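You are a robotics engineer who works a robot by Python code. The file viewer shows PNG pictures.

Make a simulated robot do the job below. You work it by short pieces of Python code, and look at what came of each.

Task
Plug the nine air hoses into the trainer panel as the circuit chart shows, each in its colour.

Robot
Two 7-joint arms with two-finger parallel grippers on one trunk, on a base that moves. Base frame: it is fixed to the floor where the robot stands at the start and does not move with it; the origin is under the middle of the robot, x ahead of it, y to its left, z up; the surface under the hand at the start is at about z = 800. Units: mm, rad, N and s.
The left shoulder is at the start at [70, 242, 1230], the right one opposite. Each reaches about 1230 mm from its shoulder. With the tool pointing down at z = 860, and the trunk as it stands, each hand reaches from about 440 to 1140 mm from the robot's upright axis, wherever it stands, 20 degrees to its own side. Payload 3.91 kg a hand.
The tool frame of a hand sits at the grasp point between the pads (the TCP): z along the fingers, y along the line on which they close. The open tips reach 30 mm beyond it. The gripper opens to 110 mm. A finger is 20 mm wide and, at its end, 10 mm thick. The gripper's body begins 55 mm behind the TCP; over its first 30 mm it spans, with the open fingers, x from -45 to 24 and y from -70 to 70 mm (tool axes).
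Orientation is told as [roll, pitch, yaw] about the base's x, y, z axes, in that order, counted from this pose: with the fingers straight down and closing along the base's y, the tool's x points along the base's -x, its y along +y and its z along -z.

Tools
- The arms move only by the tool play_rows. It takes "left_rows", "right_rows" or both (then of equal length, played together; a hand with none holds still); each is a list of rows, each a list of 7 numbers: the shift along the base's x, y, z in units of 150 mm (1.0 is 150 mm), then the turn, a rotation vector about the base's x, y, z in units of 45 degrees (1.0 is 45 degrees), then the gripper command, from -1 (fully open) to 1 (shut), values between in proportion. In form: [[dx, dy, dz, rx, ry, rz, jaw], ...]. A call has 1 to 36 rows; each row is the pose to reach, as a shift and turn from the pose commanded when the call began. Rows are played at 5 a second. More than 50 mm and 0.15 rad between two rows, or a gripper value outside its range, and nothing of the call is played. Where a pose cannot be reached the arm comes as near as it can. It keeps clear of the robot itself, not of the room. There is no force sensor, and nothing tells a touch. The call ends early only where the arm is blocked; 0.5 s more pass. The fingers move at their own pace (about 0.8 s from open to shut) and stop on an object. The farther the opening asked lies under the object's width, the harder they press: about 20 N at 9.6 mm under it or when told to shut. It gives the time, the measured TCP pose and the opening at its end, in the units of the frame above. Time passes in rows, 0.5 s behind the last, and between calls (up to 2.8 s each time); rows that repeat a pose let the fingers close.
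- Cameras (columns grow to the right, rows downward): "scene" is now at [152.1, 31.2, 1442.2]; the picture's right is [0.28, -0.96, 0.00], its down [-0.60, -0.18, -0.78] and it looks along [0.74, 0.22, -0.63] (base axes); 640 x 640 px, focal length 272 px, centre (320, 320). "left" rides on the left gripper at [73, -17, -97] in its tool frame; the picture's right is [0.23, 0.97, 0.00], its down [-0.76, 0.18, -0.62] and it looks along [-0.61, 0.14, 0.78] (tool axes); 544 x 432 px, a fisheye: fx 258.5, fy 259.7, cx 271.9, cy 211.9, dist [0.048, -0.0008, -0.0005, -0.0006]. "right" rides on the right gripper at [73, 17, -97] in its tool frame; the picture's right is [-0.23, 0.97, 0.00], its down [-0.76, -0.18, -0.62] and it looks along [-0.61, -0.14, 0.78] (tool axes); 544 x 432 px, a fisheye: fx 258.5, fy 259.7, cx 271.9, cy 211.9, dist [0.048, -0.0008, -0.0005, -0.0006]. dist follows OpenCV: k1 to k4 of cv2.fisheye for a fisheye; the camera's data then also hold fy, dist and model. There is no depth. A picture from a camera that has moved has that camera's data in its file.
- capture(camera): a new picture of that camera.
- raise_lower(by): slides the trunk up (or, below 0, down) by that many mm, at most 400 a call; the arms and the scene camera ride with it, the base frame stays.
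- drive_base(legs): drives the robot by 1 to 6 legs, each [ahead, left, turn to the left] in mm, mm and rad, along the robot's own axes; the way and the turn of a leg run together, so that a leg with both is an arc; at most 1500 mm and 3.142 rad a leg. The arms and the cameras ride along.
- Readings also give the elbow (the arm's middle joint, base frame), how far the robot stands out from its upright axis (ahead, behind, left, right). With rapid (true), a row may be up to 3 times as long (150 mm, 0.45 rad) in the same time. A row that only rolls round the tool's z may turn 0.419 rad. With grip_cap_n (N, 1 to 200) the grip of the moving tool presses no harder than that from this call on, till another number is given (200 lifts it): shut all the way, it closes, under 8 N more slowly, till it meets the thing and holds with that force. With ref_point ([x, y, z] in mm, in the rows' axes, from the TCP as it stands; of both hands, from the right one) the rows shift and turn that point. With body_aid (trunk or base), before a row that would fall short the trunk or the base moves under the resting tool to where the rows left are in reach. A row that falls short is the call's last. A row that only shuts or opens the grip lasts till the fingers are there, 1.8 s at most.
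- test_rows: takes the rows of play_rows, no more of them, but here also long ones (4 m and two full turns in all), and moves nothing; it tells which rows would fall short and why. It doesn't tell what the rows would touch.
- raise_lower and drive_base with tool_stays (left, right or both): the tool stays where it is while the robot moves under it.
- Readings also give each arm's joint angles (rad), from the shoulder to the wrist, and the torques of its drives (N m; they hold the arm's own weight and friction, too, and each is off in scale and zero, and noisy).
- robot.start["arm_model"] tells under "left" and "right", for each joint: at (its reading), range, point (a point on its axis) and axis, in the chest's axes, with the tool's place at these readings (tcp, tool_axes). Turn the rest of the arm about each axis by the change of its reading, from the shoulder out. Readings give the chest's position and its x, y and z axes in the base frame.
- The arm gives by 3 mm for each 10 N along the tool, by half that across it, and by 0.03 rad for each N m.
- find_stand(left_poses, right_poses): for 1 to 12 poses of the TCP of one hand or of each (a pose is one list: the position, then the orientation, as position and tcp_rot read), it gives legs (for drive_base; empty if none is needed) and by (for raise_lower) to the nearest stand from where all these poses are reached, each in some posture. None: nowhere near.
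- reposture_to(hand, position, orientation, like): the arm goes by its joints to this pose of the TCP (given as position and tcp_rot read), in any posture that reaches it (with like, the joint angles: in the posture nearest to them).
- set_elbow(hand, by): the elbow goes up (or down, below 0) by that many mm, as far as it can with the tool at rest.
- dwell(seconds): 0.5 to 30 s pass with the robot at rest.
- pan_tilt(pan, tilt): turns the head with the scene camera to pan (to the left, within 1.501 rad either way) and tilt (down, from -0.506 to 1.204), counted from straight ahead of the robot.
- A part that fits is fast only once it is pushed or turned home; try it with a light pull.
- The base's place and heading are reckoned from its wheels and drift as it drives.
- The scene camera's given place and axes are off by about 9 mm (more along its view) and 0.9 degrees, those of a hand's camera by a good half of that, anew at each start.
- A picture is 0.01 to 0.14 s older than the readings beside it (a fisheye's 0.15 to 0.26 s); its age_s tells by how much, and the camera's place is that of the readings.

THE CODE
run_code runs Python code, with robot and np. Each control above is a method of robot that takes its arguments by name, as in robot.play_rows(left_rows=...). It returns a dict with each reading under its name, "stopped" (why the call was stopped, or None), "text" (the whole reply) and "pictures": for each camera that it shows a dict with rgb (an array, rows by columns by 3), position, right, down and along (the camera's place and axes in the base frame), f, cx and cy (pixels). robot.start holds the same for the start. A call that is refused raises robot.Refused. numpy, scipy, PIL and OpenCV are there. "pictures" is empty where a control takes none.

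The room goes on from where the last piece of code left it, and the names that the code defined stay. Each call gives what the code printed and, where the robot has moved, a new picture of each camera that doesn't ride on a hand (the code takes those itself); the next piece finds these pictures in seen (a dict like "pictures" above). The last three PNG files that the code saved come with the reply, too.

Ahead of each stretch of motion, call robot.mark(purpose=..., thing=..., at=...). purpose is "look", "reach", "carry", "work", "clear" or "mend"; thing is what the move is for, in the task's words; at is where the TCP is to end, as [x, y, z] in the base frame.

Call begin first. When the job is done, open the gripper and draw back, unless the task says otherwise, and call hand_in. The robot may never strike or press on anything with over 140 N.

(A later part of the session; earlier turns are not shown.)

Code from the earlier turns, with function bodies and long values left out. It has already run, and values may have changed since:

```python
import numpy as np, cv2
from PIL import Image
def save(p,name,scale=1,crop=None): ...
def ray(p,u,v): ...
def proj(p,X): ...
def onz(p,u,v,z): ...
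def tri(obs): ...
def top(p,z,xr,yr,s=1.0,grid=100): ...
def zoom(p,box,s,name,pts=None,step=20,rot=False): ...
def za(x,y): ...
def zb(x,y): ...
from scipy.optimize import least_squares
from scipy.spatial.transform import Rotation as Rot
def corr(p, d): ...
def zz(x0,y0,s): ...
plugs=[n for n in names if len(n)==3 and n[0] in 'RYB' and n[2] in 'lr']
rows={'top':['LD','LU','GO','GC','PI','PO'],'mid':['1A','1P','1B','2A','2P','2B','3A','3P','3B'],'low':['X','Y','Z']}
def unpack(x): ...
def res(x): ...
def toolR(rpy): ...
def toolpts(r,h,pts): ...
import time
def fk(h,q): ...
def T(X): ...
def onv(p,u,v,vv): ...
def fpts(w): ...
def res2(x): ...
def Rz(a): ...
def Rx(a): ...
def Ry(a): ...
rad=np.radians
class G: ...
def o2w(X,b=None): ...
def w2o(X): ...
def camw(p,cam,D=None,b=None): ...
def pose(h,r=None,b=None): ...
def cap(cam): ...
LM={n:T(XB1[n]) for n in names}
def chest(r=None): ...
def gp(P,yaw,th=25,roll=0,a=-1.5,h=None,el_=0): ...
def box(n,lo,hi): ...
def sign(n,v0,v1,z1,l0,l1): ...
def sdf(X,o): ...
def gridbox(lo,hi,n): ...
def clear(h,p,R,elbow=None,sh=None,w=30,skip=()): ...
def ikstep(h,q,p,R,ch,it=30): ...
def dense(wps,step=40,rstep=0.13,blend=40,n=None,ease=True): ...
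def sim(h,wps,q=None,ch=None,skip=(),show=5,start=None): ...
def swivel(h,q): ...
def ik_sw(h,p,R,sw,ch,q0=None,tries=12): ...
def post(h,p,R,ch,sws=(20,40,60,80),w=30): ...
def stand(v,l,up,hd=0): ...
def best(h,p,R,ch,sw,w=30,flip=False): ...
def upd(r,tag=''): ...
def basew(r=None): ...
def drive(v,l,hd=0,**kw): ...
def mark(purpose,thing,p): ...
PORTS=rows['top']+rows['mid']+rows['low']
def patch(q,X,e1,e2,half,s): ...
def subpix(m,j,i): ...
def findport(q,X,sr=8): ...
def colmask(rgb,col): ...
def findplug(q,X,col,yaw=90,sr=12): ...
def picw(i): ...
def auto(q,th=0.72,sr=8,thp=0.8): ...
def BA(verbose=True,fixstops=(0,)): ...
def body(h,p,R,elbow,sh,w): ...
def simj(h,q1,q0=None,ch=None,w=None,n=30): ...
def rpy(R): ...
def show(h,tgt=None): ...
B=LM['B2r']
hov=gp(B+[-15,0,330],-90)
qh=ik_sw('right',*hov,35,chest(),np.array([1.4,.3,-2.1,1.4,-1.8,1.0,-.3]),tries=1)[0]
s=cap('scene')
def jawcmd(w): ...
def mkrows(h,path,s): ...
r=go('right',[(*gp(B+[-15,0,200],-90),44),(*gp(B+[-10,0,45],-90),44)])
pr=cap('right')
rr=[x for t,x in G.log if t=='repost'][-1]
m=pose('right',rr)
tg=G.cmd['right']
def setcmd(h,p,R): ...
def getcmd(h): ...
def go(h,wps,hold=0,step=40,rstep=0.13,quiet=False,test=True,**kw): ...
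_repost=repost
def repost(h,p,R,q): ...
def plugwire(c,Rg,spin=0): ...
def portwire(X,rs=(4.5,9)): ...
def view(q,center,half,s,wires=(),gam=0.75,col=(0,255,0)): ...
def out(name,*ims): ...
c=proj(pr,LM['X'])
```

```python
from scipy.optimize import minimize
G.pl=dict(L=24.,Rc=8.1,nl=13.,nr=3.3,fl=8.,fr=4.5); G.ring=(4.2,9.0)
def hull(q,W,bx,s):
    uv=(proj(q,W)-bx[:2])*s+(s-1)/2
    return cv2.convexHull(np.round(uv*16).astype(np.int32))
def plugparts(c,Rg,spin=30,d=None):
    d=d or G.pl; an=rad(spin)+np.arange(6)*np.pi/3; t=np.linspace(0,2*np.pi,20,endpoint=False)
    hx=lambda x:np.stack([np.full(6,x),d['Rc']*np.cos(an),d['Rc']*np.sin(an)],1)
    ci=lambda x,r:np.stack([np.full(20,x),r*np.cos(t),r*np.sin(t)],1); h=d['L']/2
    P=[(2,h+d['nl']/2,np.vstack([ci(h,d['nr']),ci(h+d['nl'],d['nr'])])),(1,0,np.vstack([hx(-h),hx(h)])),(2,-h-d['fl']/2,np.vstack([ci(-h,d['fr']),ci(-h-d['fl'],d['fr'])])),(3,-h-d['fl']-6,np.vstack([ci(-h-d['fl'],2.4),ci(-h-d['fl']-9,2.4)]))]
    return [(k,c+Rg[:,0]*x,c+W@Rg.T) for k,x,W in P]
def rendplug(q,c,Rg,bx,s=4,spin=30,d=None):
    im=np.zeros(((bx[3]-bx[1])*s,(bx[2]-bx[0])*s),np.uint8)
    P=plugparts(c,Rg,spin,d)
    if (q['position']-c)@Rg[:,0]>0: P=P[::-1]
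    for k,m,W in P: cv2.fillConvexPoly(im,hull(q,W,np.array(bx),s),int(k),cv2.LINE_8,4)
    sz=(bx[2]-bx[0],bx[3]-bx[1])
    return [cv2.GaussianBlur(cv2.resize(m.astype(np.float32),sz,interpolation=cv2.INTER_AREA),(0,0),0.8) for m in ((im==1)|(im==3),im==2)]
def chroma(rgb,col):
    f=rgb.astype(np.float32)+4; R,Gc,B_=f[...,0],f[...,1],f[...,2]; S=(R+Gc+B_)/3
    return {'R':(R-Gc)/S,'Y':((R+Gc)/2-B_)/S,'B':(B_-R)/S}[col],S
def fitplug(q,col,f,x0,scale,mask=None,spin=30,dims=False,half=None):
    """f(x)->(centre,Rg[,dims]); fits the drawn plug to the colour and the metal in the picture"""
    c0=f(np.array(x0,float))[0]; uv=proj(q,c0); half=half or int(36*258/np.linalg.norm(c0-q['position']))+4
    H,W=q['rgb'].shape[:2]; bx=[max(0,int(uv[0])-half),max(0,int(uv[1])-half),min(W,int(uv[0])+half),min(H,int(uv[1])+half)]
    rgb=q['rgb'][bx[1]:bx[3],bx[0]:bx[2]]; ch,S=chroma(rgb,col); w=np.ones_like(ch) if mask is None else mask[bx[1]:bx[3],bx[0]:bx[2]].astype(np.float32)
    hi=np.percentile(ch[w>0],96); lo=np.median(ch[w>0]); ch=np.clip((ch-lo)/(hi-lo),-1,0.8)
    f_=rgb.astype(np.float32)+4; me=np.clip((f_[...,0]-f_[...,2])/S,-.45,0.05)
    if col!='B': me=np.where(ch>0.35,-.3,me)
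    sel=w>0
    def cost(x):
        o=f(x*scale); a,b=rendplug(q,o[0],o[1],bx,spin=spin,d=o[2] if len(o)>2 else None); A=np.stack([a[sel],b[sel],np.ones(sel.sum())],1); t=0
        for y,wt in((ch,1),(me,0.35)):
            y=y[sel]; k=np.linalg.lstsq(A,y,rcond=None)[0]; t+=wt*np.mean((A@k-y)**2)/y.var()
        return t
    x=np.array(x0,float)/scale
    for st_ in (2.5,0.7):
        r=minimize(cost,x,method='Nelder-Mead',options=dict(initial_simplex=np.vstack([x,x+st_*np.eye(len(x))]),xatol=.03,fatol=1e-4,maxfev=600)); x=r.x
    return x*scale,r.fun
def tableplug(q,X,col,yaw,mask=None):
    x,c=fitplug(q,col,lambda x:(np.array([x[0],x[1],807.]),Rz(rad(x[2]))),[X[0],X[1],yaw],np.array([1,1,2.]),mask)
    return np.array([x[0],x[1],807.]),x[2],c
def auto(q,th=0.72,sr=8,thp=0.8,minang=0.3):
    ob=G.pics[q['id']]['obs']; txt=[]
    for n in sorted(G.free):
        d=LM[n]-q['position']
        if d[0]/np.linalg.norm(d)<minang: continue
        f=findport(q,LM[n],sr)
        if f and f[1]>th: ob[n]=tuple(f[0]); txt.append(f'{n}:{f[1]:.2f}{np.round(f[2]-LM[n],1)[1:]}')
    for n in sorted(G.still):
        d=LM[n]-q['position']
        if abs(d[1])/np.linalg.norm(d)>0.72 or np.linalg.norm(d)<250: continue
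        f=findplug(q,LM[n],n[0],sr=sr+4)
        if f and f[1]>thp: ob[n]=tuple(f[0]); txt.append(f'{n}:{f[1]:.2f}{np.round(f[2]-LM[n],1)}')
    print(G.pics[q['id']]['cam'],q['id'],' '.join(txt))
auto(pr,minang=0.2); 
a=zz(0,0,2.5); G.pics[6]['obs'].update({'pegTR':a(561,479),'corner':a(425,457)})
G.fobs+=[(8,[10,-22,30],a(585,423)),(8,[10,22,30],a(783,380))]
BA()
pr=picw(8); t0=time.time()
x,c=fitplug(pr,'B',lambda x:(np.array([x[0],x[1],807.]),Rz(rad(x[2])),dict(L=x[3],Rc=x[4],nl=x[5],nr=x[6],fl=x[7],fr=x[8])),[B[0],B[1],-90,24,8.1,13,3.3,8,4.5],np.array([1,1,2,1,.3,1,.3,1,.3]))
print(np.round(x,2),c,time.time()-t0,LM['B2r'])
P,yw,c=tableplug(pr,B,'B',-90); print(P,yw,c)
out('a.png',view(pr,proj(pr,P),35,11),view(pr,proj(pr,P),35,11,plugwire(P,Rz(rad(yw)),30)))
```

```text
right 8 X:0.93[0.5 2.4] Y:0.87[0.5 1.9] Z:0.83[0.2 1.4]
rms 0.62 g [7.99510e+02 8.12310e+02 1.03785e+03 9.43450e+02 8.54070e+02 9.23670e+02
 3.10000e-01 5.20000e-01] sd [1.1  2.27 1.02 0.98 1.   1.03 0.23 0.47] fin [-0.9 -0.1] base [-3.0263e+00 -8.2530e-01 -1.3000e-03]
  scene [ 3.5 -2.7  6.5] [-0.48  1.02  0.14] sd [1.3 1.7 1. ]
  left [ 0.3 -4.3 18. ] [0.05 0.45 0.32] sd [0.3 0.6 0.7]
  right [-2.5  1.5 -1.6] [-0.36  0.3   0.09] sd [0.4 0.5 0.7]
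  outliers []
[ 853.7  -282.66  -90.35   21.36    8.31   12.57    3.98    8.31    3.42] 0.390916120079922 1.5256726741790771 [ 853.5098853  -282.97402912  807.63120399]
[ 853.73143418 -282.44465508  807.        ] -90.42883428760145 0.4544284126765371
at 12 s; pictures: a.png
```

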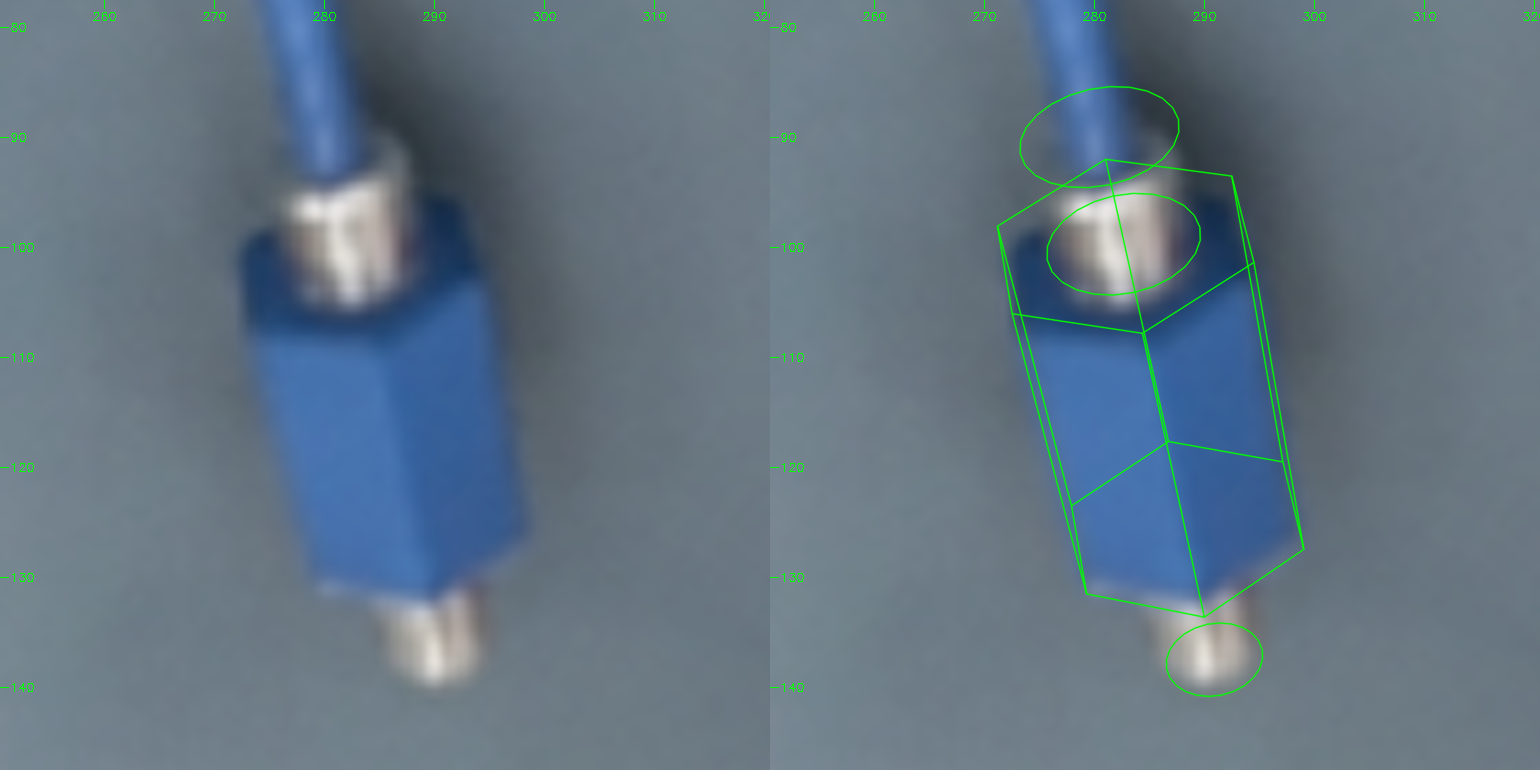

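```python
G.pl=dict(L=22.,Rc=8.1,nl=13.,nr=3.3,fl=8.5,fr=4.3)
def gp(P,yaw,th=25,roll=0,a=-1.5,h=None,el_=0):
    t=rad(th); h=(1.5+10*np.sin(t)-7) if h is None else h
    Rg=Rz(rad(yaw))@Ry(-rad(el_))@Rx(rad(roll)); Rt=np.array([[-np.cos(t),0,np.sin(t)],[0,1,0],[-np.sin(t),0,-np.cos(t)]])
    R=Rg@Rt
    return np.asarray(P,float)+Rg@[a,0,h]-30*R[:,2],R
def grip(h,w,n=1,quiet=False):
    r=upd(robot.play_rows(**{h+'_rows':[[0,0,0,0,0,0,jawcmd(w)]]*n}),'grip'); G.jaw[h]=w
    if not quiet: show(h,getcmd(h))
    return r
P=np.array([853.7,-282.6,807.]); G.still.discard('B2r')
g=gp(P+[-2.5,0,0],-90)
r=go('right',[(g[0]+[0,0,12],g[1],32),(*g,32,0.4)])
print(r['right_joint torques'])
r=grip('right',0)
print(r['right_joint torques'])
pr=cap('right')
def toolw(h,pts,r=None):
    p,R=pose(h,r); return p+np.array(pts,float)@R.T
out('a.png',view(pr,(275,175),50,7),view(pr,(275,175),50,7,plugwire(P+[-2.5,0,0],Rz(rad(-90)),30)))
```

```text
right t=13.4 p=[ 850.3 -268.7  832.8] w=32.1 q=[ 1.37  0.27 -2.22  1.51 -1.87  1.3  -0.14] sw=25 elbow=[ 735. -550. 1338.] trunk=1467.4 err=[-0.9 -0.3 -0.1] [-0.21 -0.21 -0.17]
[52.46, 0.98, 11.9, 3.26, 0.12, 1.13, -0.62]
right t=13.9 p=[ 850.7 -269.8  833.8] w=14.6 q=[ 1.36  0.28 -2.22  1.51 -1.87  1.29 -0.15] sw=25 elbow=[ 735. -560. 1341.] trunk=1467.4 err=[-0.5 -1.4  0.9] [ 0.13 -0.05 -0.19]
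[52.2, -0.02, 11.68, 3.3, 0.12, 1.22, -0.61]
at 14 s; pictures: scene, a.png
```

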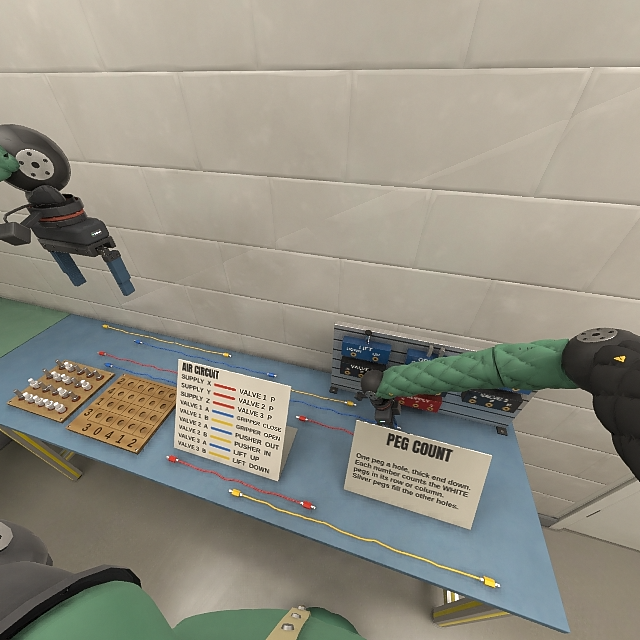

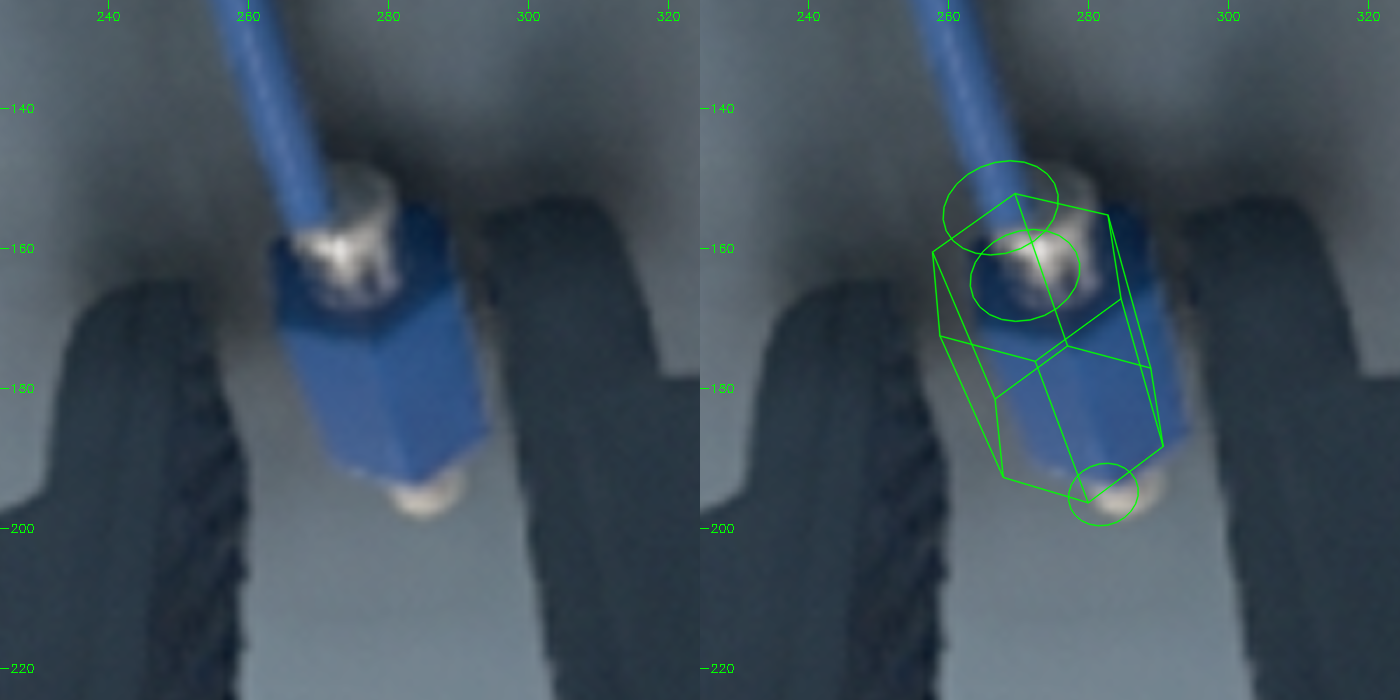

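```python
r0=robot.capture(camera='right'); print(r0['text'], r0['taken'])
pr=cap('right')
out('a.png',view(pr,(275,175),50,7),view(pr,(275,175),50,7,plugwire(P+[-3,0,0],Rz(rad(-90)),30)))
print(G.pics[-1]['raw']['position'],G.pics[-2]['raw']['position'],G.pics[-1]['raw']['age_s'])
```

```text
taken 
[886.8  11.3 889.6] [886.8  11.3 889.6] 0.23
at 14 s; pictures: a.png
```

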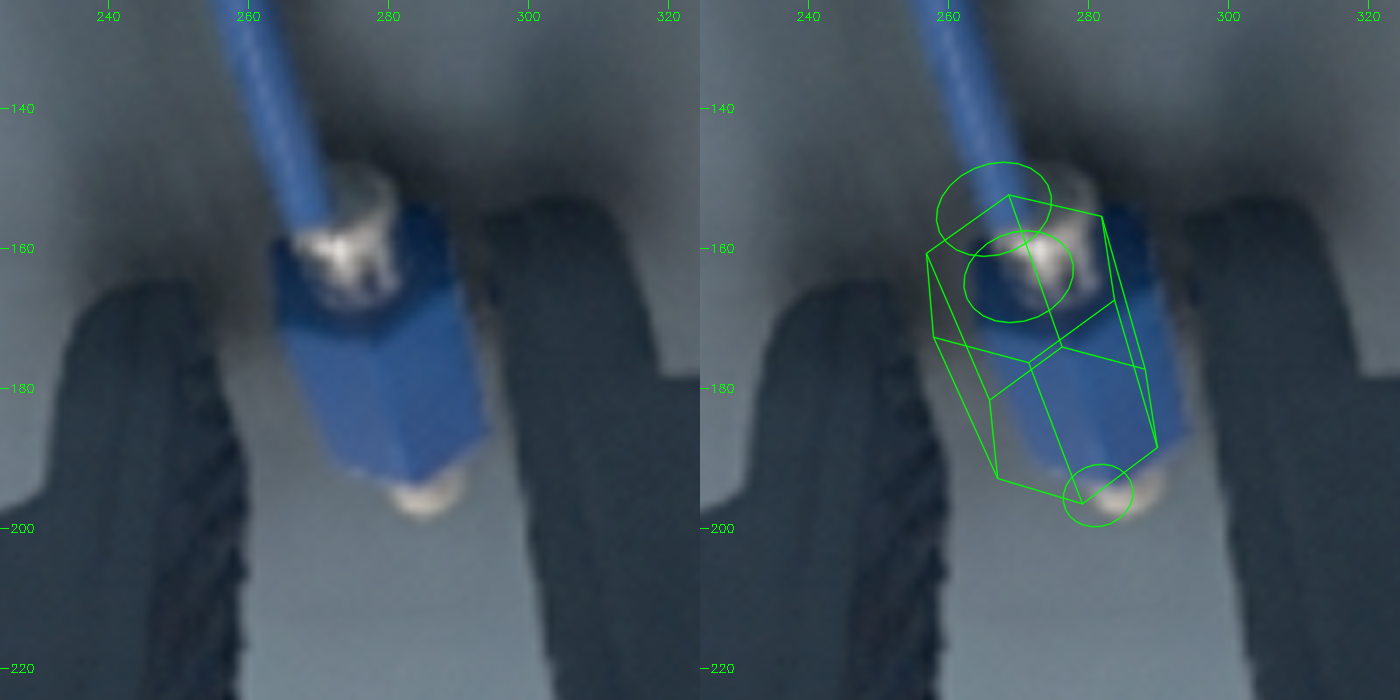

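```python
def pre(n,gap,dz=0,dl=0): return LM[n]+[-24-gap,dl,dz]
w=[(*gp(P+[-8,8,70],-90),0),(*gp([845,-215,950],-60),0),(*gp(pre('1A',35),0),0)]
sim('right',w,show=6)
mark('carry','blue air hose',gp(pre('1A',-13),0)[0])
r=go('right',w,hold=1,step=30,rstep=0.12)
pr=cap('right'); s=cap('scene'); auto(pr)
zoom(pr,(0,0,544,432),2.5,'a.png',proj(pr,np.array([LM[n] for n in PORTS])));
zoom(s,(230,300,480,480),6,'b.png');
```

```text
right q [ 1.63  0.12 -2.3   1.76 -2.2   0.96 -1.14] elbow [ 767. -470. 1475.] err 0.3 | wrist/top 11@0/26, housing/valve 14@0/26, housing/supply 16@0/26, wrist/valve 18@0/26, housing/top 22@4/26, wrist/gadget 22@2/26
right t=17.7 p=[852.2 -97.1 968.1] w=14.6 q=[ 1.59  0.16 -2.25  1.77 -2.23  1.02 -1.18] sw=29 elbow=[ 762. -498. 1458.] trunk=1470.0 err=[ 1.  -0.7 -1.3] [-0.05  0.25  0.12]
right 11 1B:0.98[3.1 1.4] 2A:0.98[3.1 1.7] 2B:0.98[3.1 1.7] 2P:0.98[3.1 1.7] 3A:0.97[3.  1.9] GC:0.97[2.8 2.3] GO:0.98[3.3 2.2] X:0.97[3.6 1.3] Y:0.97[3.3 1.5] Z:0.97[3.3 1.6] B3r:0.89[0.3 3.8 0.2]
at 18 s; pictures: scene, a.png, b.png
```

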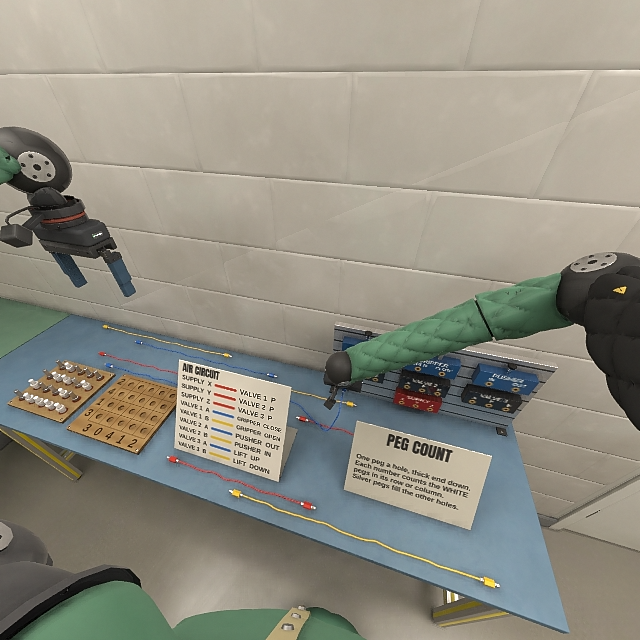

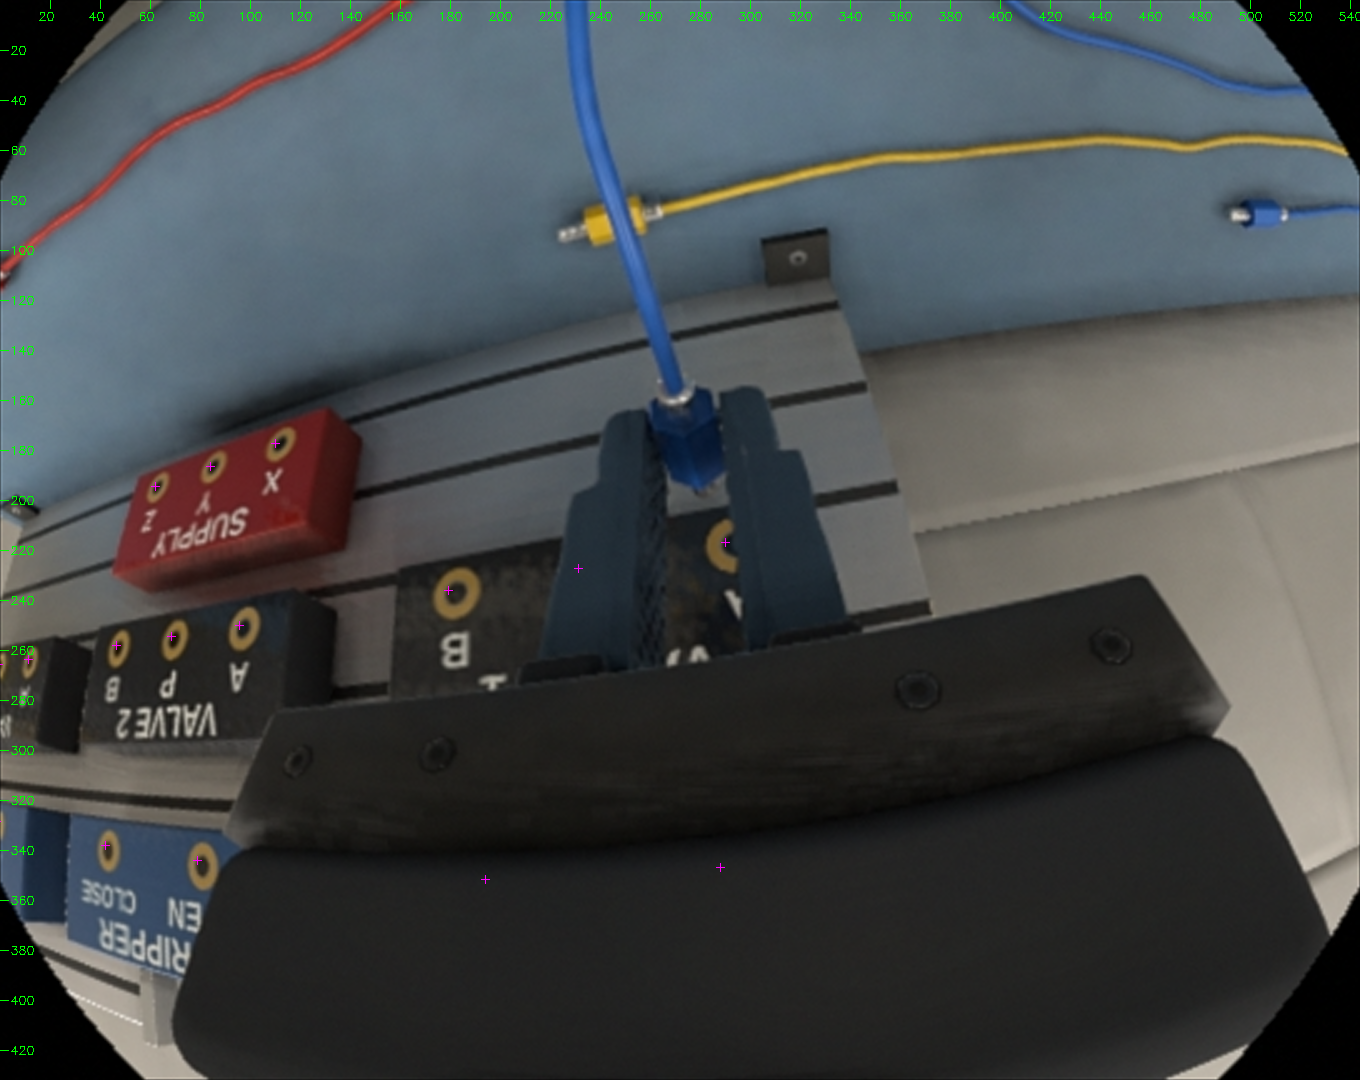

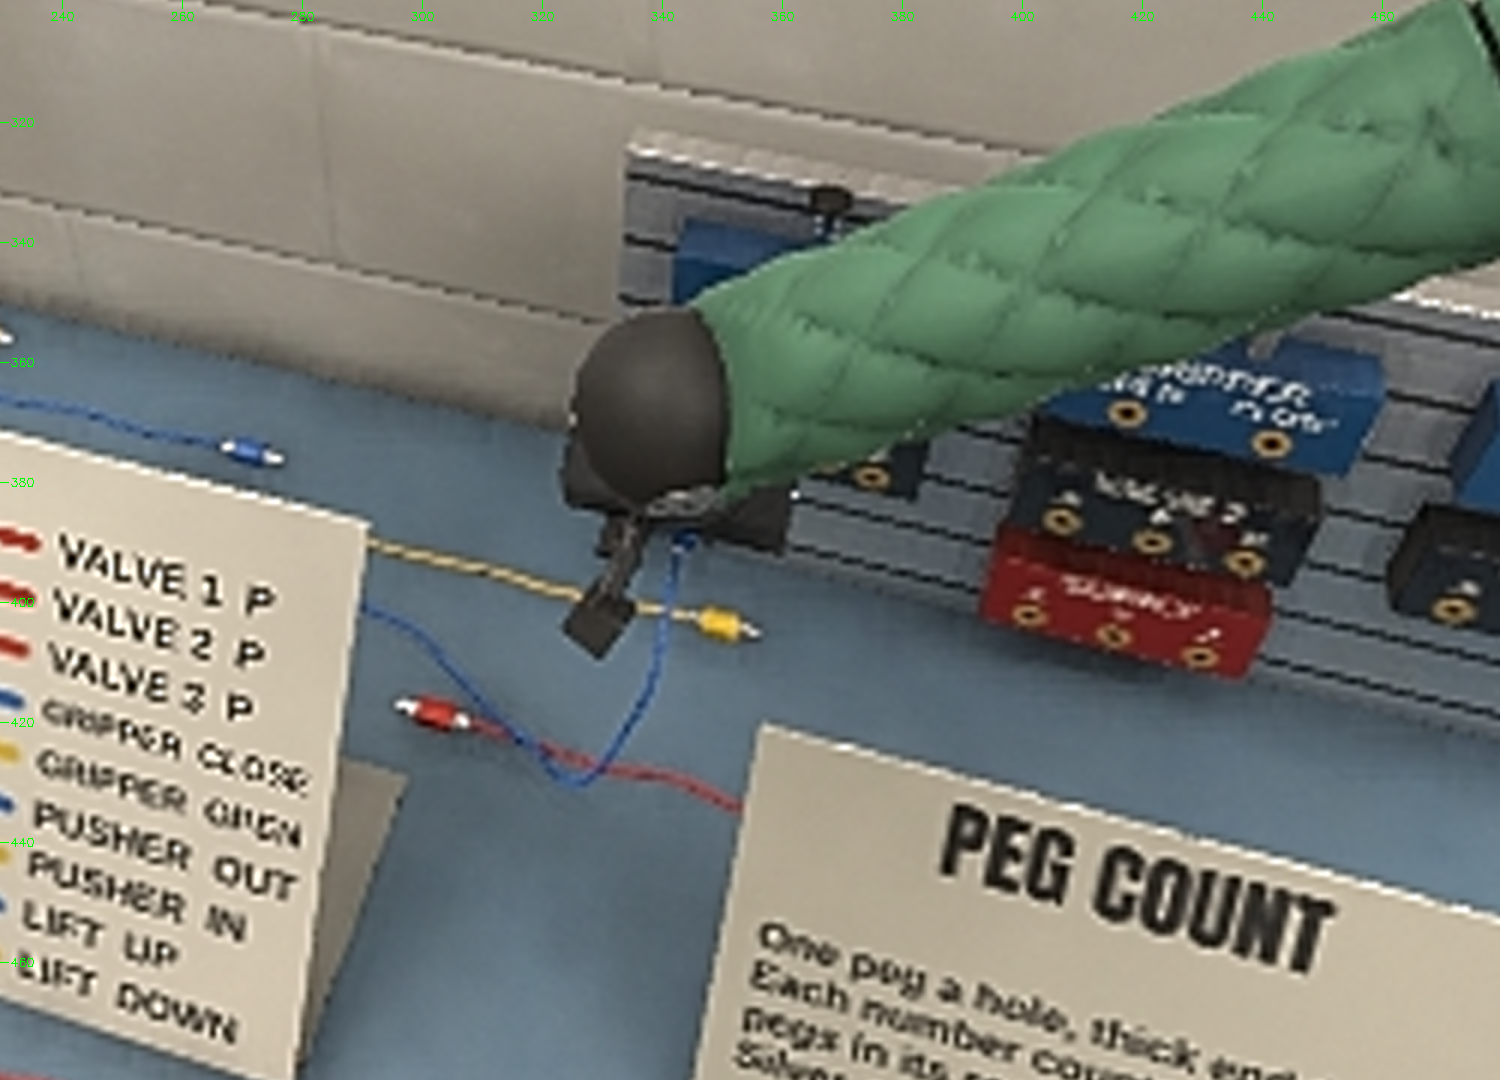

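```python
def settle(t=0.5):
    return upd(robot.dwell(seconds=t),'dwell')
settle(); show('right',getcmd('right'))
G.pics[11]['obs']={}
pr=cap('right'); auto(pr)
def inhand0(h,th=25,a=-1.5):
    p,R=gp([0,0,0],0,th,a=a); return R.T@(-p),R.T   # plug centre and plug frame in the tool frame
c0,Rp=inhand0('right'); p,R=pose('right')
out('a.png',view(pr,(280,190),45,8,gam=0.55),view(pr,(280,190),45,8,plugwire(p+R@c0,R@Rp,30)+portwire(LM['1A']),gam=0.55))
```

```text
right t=18.4 p=[852.  -97.4 967.8] w=14.6 q=[ 1.59  0.16 -2.25  1.78 -2.23  1.02 -1.18] sw=29 elbow=[ 762. -498. 1458.] trunk=1470.0 err=[ 0.7 -1.1 -1.6] [ 0.    0.25 -0.03]
right 13 1B:0.98[3.  1.5] 2A:0.98[3.2 1.8] 2B:0.98[3.5 1.9] 2P:0.98[3.4 1.9] 3A:0.97[3.6 2.2] GC:0.96[3.2 2.2] GO:0.98[3.4 2. ] X:0.97[3.7 1.6] Y:0.97[3.5 1.8] Z:0.97[3.7 2. ] B3r:0.89[0.1 3.2 0.1]
at 19 s; pictures: scene, a.png
```

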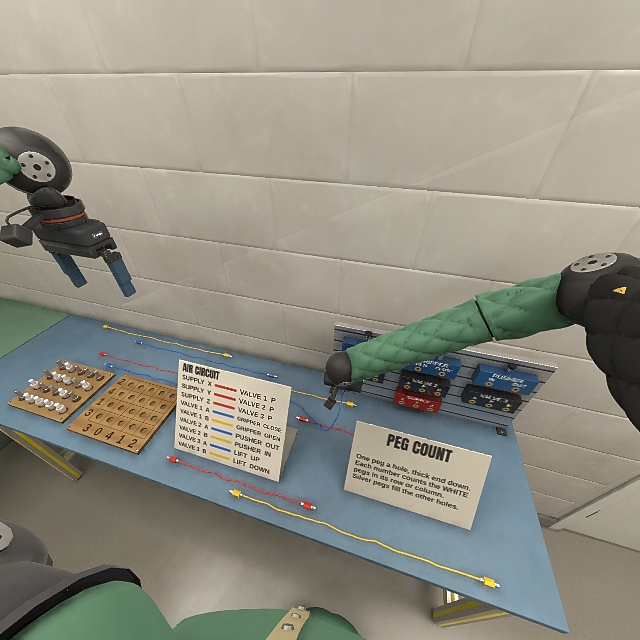

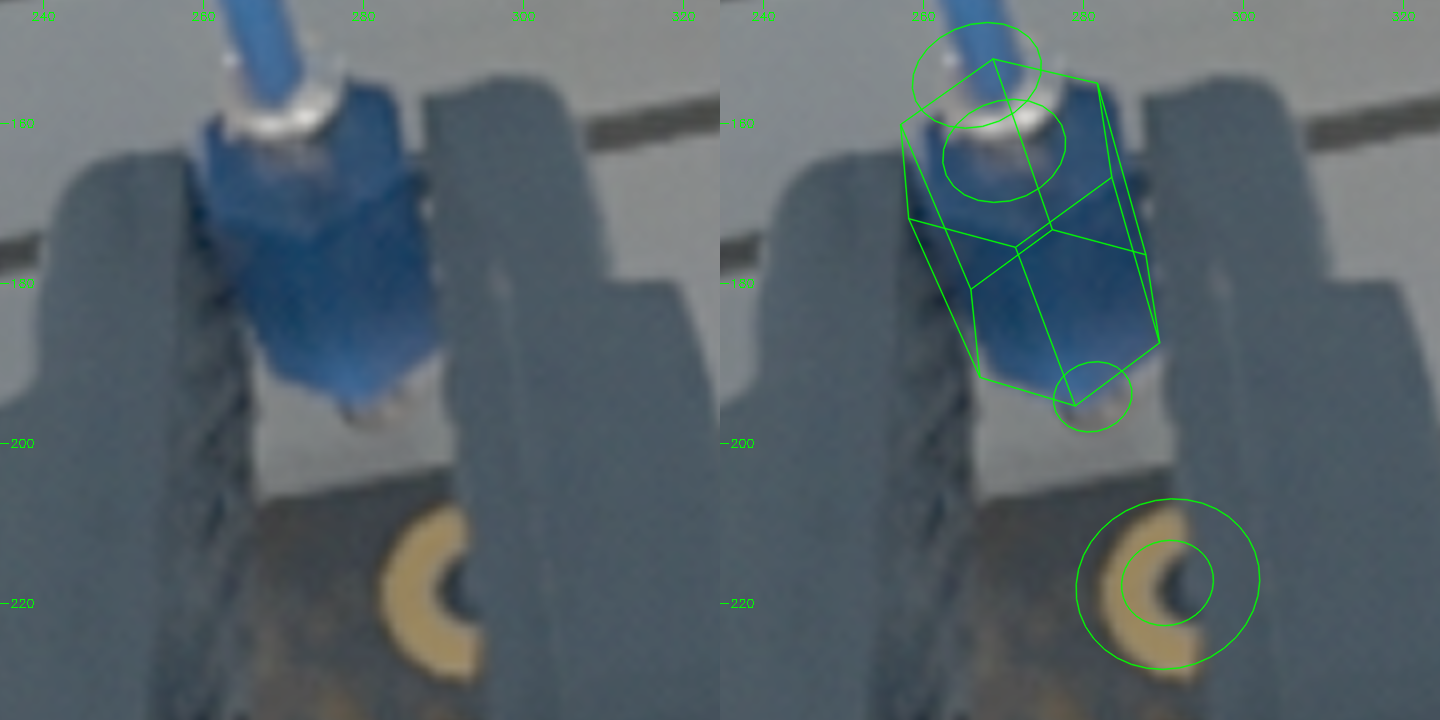

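```python
import inspect
G.pl=dict(L=22.,Rc=7.5,nl=13.,nr=3.3,fl=8.5,fr=4.3)
G.psig={'scene':np.array([.6,.6,.6,.002,.002,.002]),'left':np.array([1.5,1.5,1.5,.003,.003,.003]),'right':np.array([1.5,1.5,1.5,.003,.003,.003])}
def BA(verbose=True,fixstops=(0,)):
    ids=[i for i,P in enumerate(G.pics) if P['obs']]
    nm=sorted({n for i in ids for n in G.pics[i]['obs']}); stops=sorted({G.pics[i]['stop'] for i in ids}-set(fixstops)); cams=['scene','left','right']
    ix={}; x0=[]
    def add(k,v): ix[k]=slice(len(x0),len(x0)+len(v)); x0.extend(v)
    sc6=np.array([1,1,1,.002,.002,.002]); sc3=np.array([1,1,.002]); PL=plugs+['R3r','B1r']
    for c in cams: add(c,G.D[c]/sc6)
    for s_ in stops: add(('b',s_),G.bases[s_]/sc3)
    for i in ids: add(('p',i),G.pe.get(i,np.zeros(6))/sc6)
    for n in nm: add(n,LM[n])
    add('g',[G.zt,811.7]+[np.mean([LM[n][2] for n in rows[k]]) for k in('top','mid','low')]+list(G.pan)); add('fin',G.fin)
    x0=np.array(x0,float); blocks=[]
    def picres(i):
        P=G.pics[i]; ns=list(P['obs']); uv=np.array([P['obs'][n] for n in ns]); sg=np.array([0.2 if n in PORTS else 0.4 if n in PL else 0.7 for n in ns])[:,None]
        def f(x):
            b=x[ix[('b',P['stop'])]]*sc3 if P['stop'] in stops else G.bases[P['stop']]
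            q=camw(P['raw'],P['cam'],D=(x[ix[P['cam']]]+x[ix[('p',i)]])*sc6,b=b)
            return ((proj(q,np.array([x[ix[n]] for n in ns]))-uv)/sg).ravel()
        return f,[P['cam'],('p',i)]+([('b',P['stop'])] if P['stop'] in stops else []),ns
    for i in ids:
        blocks.append(picres(i))
        blocks.append((lambda x,i=i:x[ix[('p',i)]]*sc6/G.psig[G.pics[i]['cam']],[('p',i)],None))
    for c in cams:
        s=1 if c=='scene' else .6
        blocks.append((lambda x,c=c,s=s:x[ix[c]]*sc6/(np.array([5,5,14,.012,.012,.012])*s),[c],None))
    for s_ in stops: blocks.append((lambda x,s_=s_:(x[ix[('b',s_)]]*sc3-G.bases[0])/[150,150,.1],[('b',s_)],None))
    for i,f,uv in G.fobs:
        P=G.pics[i]
        def ff(x,P=P,f=f,uv=uv):
            hw,dz=x[ix['fin']]; q=corr(P['raw'],x[ix[P['cam']]]*sc6)
            return (proj(q,toolpts(P['rd'],P['cam'],[[np.sign(f[0])*(10+hw),f[1],30+dz]]))[0]-uv)/0.6
        blocks.append((ff,[P['cam'],'fin'],None))
    blocks.append((lambda x:x[ix['fin']]/[.5,.7],['fin'],None))
    blocks.append((lambda x:np.array([(x[ix['g']][0]-800)/8,x[ix['g']][7]/0.5]),['g'],None))
    for n in nm:
        if n in PL: blocks.append((lambda x,n=n:np.array([(x[ix[n]][2]-x[ix['g']][0]-7.5)/.5]),[n,'g'],None))
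        elif n in ['corner','pegBL','pegBR','airBL','airBR']: blocks.append((lambda x,n=n:np.array([(x[ix[n]][2]-x[ix['g']][0]-2)/3]),[n,'g'],None))
        elif n in ['sc1','sc2','sc3','h1','h2','h3','h4']: blocks.append((lambda x,n=n:np.array([(x[ix[n]][2]-x[ix['g']][1])/1.5]),[n,'g'],None))
        elif n in PORTS:
            k=2+[n in rows[k] for k in('top','mid','low')].index(True)
            def fp(x,n=n,k=k):
                X=x[ix[n]];g=x[ix['g']]; return np.array([(X[2]-g[k])/.1,(X[0]-g[5]-g[6]/100*(X[1]+344)-g[7]/100*(X[2]-945))/.1])
            blocks.append((fp,[n,'g'],None))
    OFF=dict(LD=235,LU=165,GO=35,GC=-35,PI=-165,PO=-235,X=48,Y=0,Z=-48,**{f'{k+1}{c}':200-200*k+o for k in range(3) for c,o in(('A',48),('P',0),('B',-48))})
    for n in PORTS:
        if n!='2P': blocks.append((lambda x,n=n:np.array([(x[ix[n]][1]-x[ix['2P']][1]-OFF[n])/0.3]),[n,'2P'],None))
    for a_,b_ in(('pegTL','pegTR'),('airTL','airTR')): blocks.append((lambda x,a_=a_,b_=b_:np.array([x[ix[a_]][2]-x[ix[b_]][2]]),[a_,b_],None))
    lens=[len(b[0](x0)) for b in blocks]; off=np.r_[0,np.cumsum(lens)]
    def F(x): return np.concatenate([b[0](x) for b in blocks])
    def Jac(x):
        Jm=np.zeros((off[-1],len(x)))
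        for (f,ks,ns),o,L in zip(blocks,off,lens):
            r0=f(x)
            for k in ks:
                for j in range(ix[k].start,ix[k].stop):
                    x[j]+=1e-3; Jm[o:o+L,j]=(f(x)-r0)/1e-3; x[j]-=1e-3
            if ns:
                for a_ in range(3):
                    js=np.array([ix[n].start+a_ for n in ns]); x[js]+=1e-3; d=(f(x)-r0)/1e-3; x[js]-=1e-3
                    for m,j in enumerate(js): Jm[o+2*m:o+2*m+2,j]=d[2*m:2*m+2]
        return Jm
    x=x0.copy()
    for it in range(12):
        r=F(x); Jm=Jac(x); w=1/np.sqrt(1+(r/3)**2); H=(Jm*w[:,None]).T@(Jm*w[:,None])+1e-6*np.eye(len(x))
        dx=-np.linalg.solve(H,(Jm*w[:,None]).T@(r*w)); x+=dx
        if np.abs(dx).max()<0.02: break
    r=F(x); cov=np.linalg.inv(H)
    for c in cams: G.D[c]=x[ix[c]]*sc6
    for s_ in stops: G.bases[s_]=x[ix[('b',s_)]]*sc3
    if G.stop in stops: G.base=G.bases[G.stop].copy()
    for i in ids: G.pe[i]=x[ix[('p',i)]]*sc6
    for n in nm: LM[n]=x[ix[n]].copy()
    g=x[ix['g']]; G.zt=g[0]; G.pan=g[5:8].copy(); G.fin=x[ix['fin']].copy()
    if verbose:
        print('rms',round(np.sqrt(np.mean(r**2)),2),'g',np.round(g,2).tolist(),'fin',np.round(G.fin,1),'base',np.round(G.base-G.bases[0],4).tolist())
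        for c in cams: print(' ',c,np.round(G.D[c][:3],1),np.round(np.degrees(G.D[c][3:]),2),'sd',np.round(np.sqrt(np.diag(cov)[ix[c]])[:3],1))
        bad=[]
        for (f,ks,ns),o,L in zip(blocks,off,lens):
            if ns:
                for m,n in enumerate(ns):
                    if np.linalg.norm(r[o+2*m:o+2*m+2])>4.5: bad.append((ks[1][1],n,np.round(r[o+2*m:o+2*m+2],1)))
        print('  outliers',bad)
G.pics[13]['obs'].pop('B3r')
G.fobs+=[(13,[10,-7.4,30],(257.5,163.0)),(13,[10,7.4,30],(287.2,156.5))]
BA()
print({n:np.round(LM[n],1).tolist() for n in PORTS})
for i in G.pe:
    q=picw(i); print(i,G.pics[i]['cam'],np.round(np.stack([q['right'],q['down'],q['along']],1)@G.pe[i][:3],1),np.round(np.degrees(G.pe[i][3:]),2))
```

```text
rms 0.69 g [800.32, 813.14, 1038.19, 943.47, 853.68, 923.6, 0.44, 0.21] fin [-1.1 -0.2] base [-2.6781, -1.4152, -0.0015]
  scene [ 3.8 -3.1  6.4] [-0.49  0.96  0.19] sd [1.5 1.8 1.1]
  left [ 0.2 -4.4 18. ] [0.03 0.48 0.32] sd [0.4 0.6 0.7]
  right [-2.9  1.  -2. ] [-0.37  0.33  0.17] sd [0.4 0.5 0.7]
  outliers []
{'LD': [924.8, -108.9, 1038.2], 'LU': [924.5, -178.9, 1038.2], 'GO': [924.0, -308.9, 1038.2], 'GC': [923.6, -378.8, 1038.2], 'PI': [923.1, -508.9, 1038.2], 'PO': [922.8, -578.9, 1038.2], '1A': [924.7, -96.0, 943.5], '1P': [924.5, -143.9, 943.5], '1B': [924.3, -192.0, 943.5], '2A': [923.8, -295.9, 943.5], '2P': [923.6, -343.9, 943.4], '2B': [923.4, -391.9, 943.5], '3A': [922.9, -495.9, 943.5], '3P': [922.7, -544.0, 943.5], '3B': [922.5, -592.0, 943.5], 'X': [923.6, -296.0, 853.7], 'Y': [923.4, -343.9, 853.7], 'Z': [923.2, -391.9, 853.7]}
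0 scene [-0.1  0.   0.2] [ 0.   -0.    0.02]
1 left [-0.2 -0.3  0.8] [-0.    0.04  0.06]
2 right [0.8 0.1 0.1] [-0.01  0.02  0.01]
3 scene [ 0.2 -0.1 -0.1] [-0.01  0.02 -0.01]
4 left [-0.7  0.5  0.6] [-0.04  0.02  0.07]
5 right [-0.4  0.5 -0.2] [ 0.02 -0.05 -0.02]
6 right [-0.1 -0.1  0. ] [ 0.02 -0.06 -0.04]
8 right [-0.1  0.9 -0.5] [-0.06  0.07 -0.03]
13 right [ 0.3 -1.7 -1. ] [ 0.01 -0.04  0.07]
at 19 s; pictures: none, as the robot has not moved
```

```python
def Rof(q): return np.stack([q['right'],q['down'],q['along']],1)
def local(q,st_=2.5,sr_=0.004):
    ob={n:uv for n,uv in G.pics[q['id']]['obs'].items() if n in PORTS}; X=np.array([LM[n] for n in ob]); uv=np.array(list(ob.values()))
    f=lambda d:np.r_[((proj(corr(q,d),X)-uv)/0.25).ravel(),d[:3]/st_,d[3:]/sr_]
    r=least_squares(f,np.zeros(6),x_scale=[1,1,1,.002,.002,.002],loss='soft_l1',f_scale=2); q2=corr(q,r.x)
    q2['n']=len(ob); q2['rms']=np.sqrt(np.mean(r.fun[:-6]**2))*.25; q2['cov']=np.linalg.inv(r.jac.T@r.jac)
    return q2
def truetool(h,q,q2):
    p,R=pose(h,G.pics[q['id']]['rd']); dR=Rof(q2)@Rof(q).T
    return q2['position']+dR@(p-q['position']),dR@R
def camtool(h,q):
    p,R=pose(h,G.pics[q['id']]['rd']); t=dict(q); t['position']=R.T@(q['position']-p)
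    for k in('right','down','along'): t[k]=R.T@q[k]
    return t
def fingermask(t,w):
    m=np.ones(t['rgb'].shape[:2],np.uint8); s=1 if t['position'][1]>0 else -1
    W=gridbox([-10,s*w/2,-40],[9.5,s*(w/2+10),30],[2,2,6]); cv2.fillConvexPoly(m,cv2.convexHull(np.round(proj(t,W)).astype(np.int32)),0)
    return m
G.hand={}
def handfit(h,q,col,th=25,a=-1.5,spin=None):
    t=camtool(h,q); c0,Rp=inhand0(h,th,a); m=fingermask(t,G.last[h+'_gripper_width']); best=None
    def f(x): return c0+Rp@[0,x[0],x[1]],Rp@Rz(rad(x[2]))@Ry(-rad(x[3]))
    for sp in ([0,15,30,45] if spin is None else [spin]):
        x,c=fitplug(t,col,f,[0,0,0,0],np.array([.5,.7,1,1.5]),mask=m,spin=sp,half=36)
        if best is None or c<best[1]: best=(x,c,sp)
    x,c,sp=best; cc,RR=f(x); tip=Rp.T@(cc+24*RR[:,0]-c0)-[24,0,0]
    print('in hand: side,up,yaw,pitch',np.round(x,1),'spin',sp,'cost',round(c,2),'tip off',np.round(tip,1))
    return cc,RR,sp,t
pr=picw(13); cc,RR,sp,t=handfit('right',pr,'B')
out('a.png',view(t,(275,178),32,11,gam=0.55),view(t,(275,178),32,11,plugwire(cc,RR,sp),gam=0.55))
```

```text
in hand: side,up,yaw,pitch [ 0.2 -0.7 -1.2  4.7] spin 45 cost 0.49 tip off [-0.1 -0.3  1.2]
at 19 s; pictures: a.png
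```

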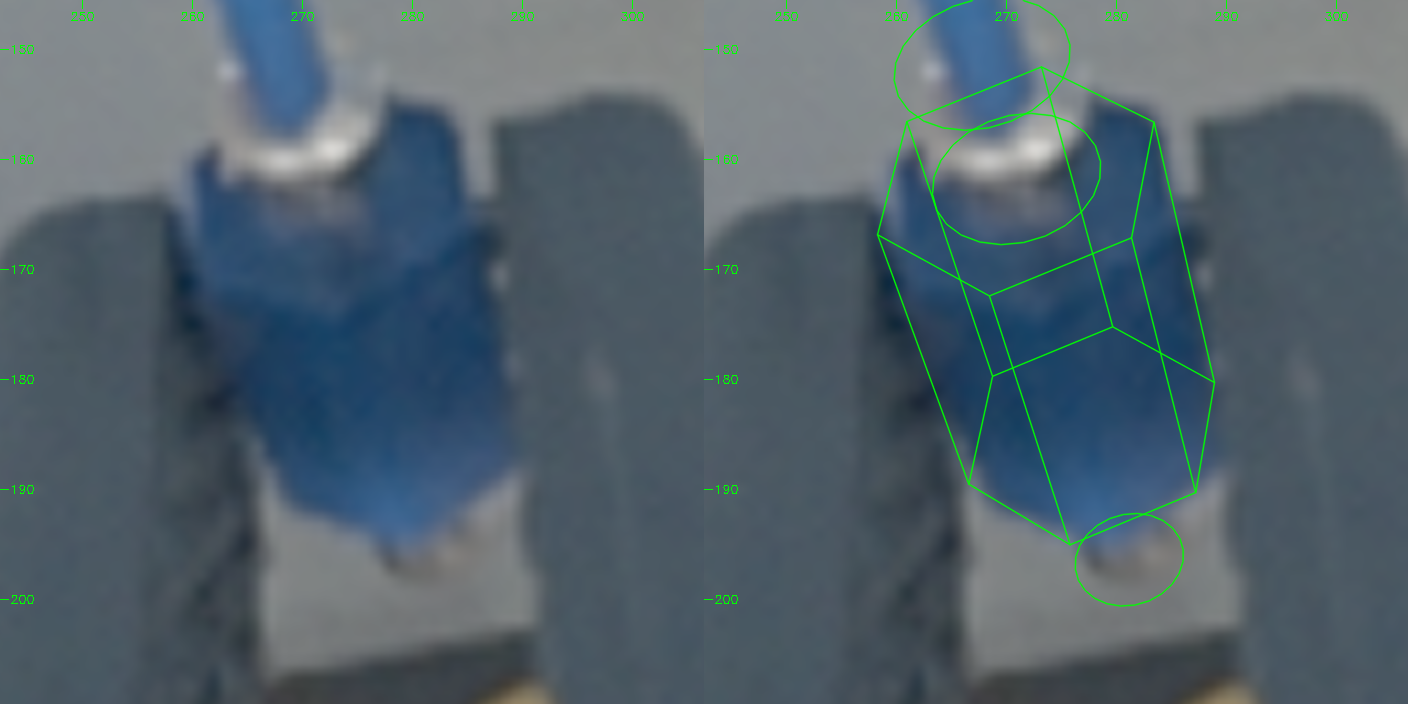

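```python
def handfit(h,q,col,th=25,a=-1.5,spin=None):
    t=camtool(h,q); c0,Rp=inhand0(h,th,a); m=fingermask(t,G.last[h+'_gripper_width']); best=None
    def f(x): return c0+Rp@[0,x[0],x[1]],Rp
    for sp in ([0,10,20,30,40,50] if spin is None else [spin]):
        x,c=fitplug(t,col,f,[0,0],np.array([.5,.7]),mask=m,spin=sp,half=36)
        if best is None or c<best[1]: best=(x,c,sp)
    x,c,sp=best; cc,RR=f(x)
    print('in hand: side,up',np.round(x,1),'spin',sp,'cost',round(c,2))
    G.hand[h]=(cc,RR); return cc,RR,sp,t
cc,RR,sp,t=handfit('right',pr,'B')
c0,Rp=inhand0('right')
print('nominal nose top',proj(t,c0+Rp@[24,0,3.3]),'ferrule top',proj(t,c0+Rp@[-19.5,0,4.3]))
out('a.png',view(t,(275,178),32,11,gam=0.55),view(t,(275,178),32,11,plugwire(cc,RR,sp),gam=0.55))
def aim(h,q,port,gap,verbose=True,roll=0):
    """reading-frame tool pose that puts the nose 'gap' mm before the port"""
    q2=local(q); pt,Rt=truetool(h,q,q2); pm,Rm=pose(h,G.pics[q['id']]['rd']); cc,RR=G.hand[h]
    tip=pt+Rt@(cc+24*RR[:,0]); ax=Rt@RR[:,0]
    if verbose: print(f"{q2['n']} ports rms {q2['rms']:.2f}; true-read {np.round(pt-pm,1)}; tip-port {np.round(tip-LM[port],1)}; axis deg {np.round(np.degrees(ax[1:]),1)}")
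    Rw=Rz(-G.pan[1]/100)@Rx(rad(roll))@RR.T; pw=LM[port]+[-gap,0,0]-Rw@(cc+24*RR[:,0])
    dR=Rm@Rt.T
    return pm+dR@(pw-pt),dR@Rw,q2
p1,R1,q2=aim('right',pr,'1A',3)
print(p1-getcmd('right')[0])
```

```text
in hand: side,up [ 0.4 -1.3] spin 50 cost 0.54
nominal nose top [282.04001553 199.02294262] ferrule top [267.8195855  161.20775285]
10 ports rms 0.04; true-read [ 0.3 -1.8 -1. ]; tip-port [-34.1  -3.6  -4.1]; axis deg [-0.1 -0.2]
[31.62361166  2.64825255  2.33059293]
at 19 s; pictures: a.png
```

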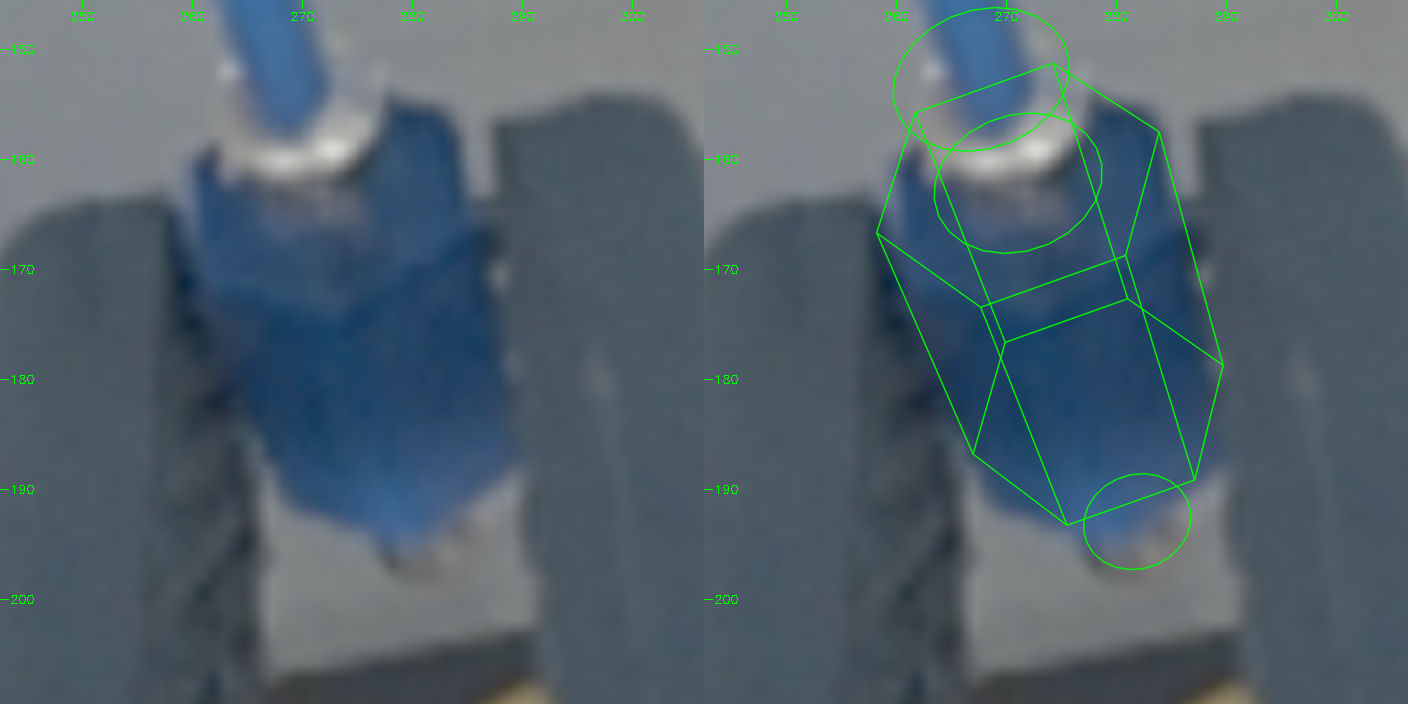

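```python
def sethand(h,tip=(0,0),rear=None,th=25,a=-1.5):
    c0,Rp=inhand0(h,th,a); rear=tip if rear is None else rear
    A=np.array([24,*tip]);Bq=np.array([-19.5,*rear]); d=(A-Bq)/np.linalg.norm(A-Bq)
    RR=Rp@Rz(np.arctan2(d[1],d[0]))@Ry(-np.arcsin(d[2])); G.hand[h]=(c0+Rp@(A-24*d),RR)
sethand('right',(-0.4,-0.4),(0.4,-0.1))
p1,R1,q2=aim('right',pr,'1A',3)
r=go('right',[(p1,R1,0)],step=12,hold=1)
def look(h,port,gap=3,name='a.png',roll=0,spin=30):
    q=cap(h); auto(q,th=0.88,sr=7,thp=2); p1,R1,q2=aim(h,q,port,gap,roll=roll)
    pt,Rt=truetool(h,q,q2); cc,RR=G.hand[h]; c=proj(q2,pt+Rt@(cc+8*RR[:,0]))
    out(name,view(q2,c,38,9,gam=0.55),view(q2,c,38,9,plugwire(pt+Rt@cc,Rt@RR,spin)+portwire(LM[port],(4.2,9)),gam=0.55))
    return p1,R1,q
p1,R1,q=look('right','1A'); print(np.round(p1-pose('right')[0],1), G.last['right_joint torques'])
```

```text
10 ports rms 0.04; true-read [ 0.3 -1.8 -1. ]; tip-port [-34.1  -4.4  -3.2]; axis deg [-1.2 -0.6]
right t=19.9 p=[882.9 -93.3 969. ] w=14.6 q=[ 1.59  0.16 -2.24  1.71 -2.21  0.98 -1.24] sw=29 elbow=[ 762. -492. 1459.] trunk=1470.0 err=[-0.1  1.  -1.5] [0.05 0.3  0.  ]
right 14 1B:0.98[3.1 2.3] 1P:0.90[1.8 2.3] 2A:0.98[4.5 2.2] 2B:0.98[5.9 2. ] 2P:0.98[5.3 2.1] GC:0.96[5.2 1. ] GO:0.98[4.3 1.1] X:0.97[5.  3.5] Y:0.97[5.6 3.5] Z:0.96[6.4 3.4]
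10 ports rms 0.17; true-read [-1.6 -1.4 -1.5]; tip-port [-5.2  1.4 -2.2]; axis deg [-0.3 -0.4]
[ 2.  -1.4  2. ] [52.03, 0.61, 12.99, 1.62, -0.17, 0.97, -0.58]
at 20 s; pictures: scene, a.png
```

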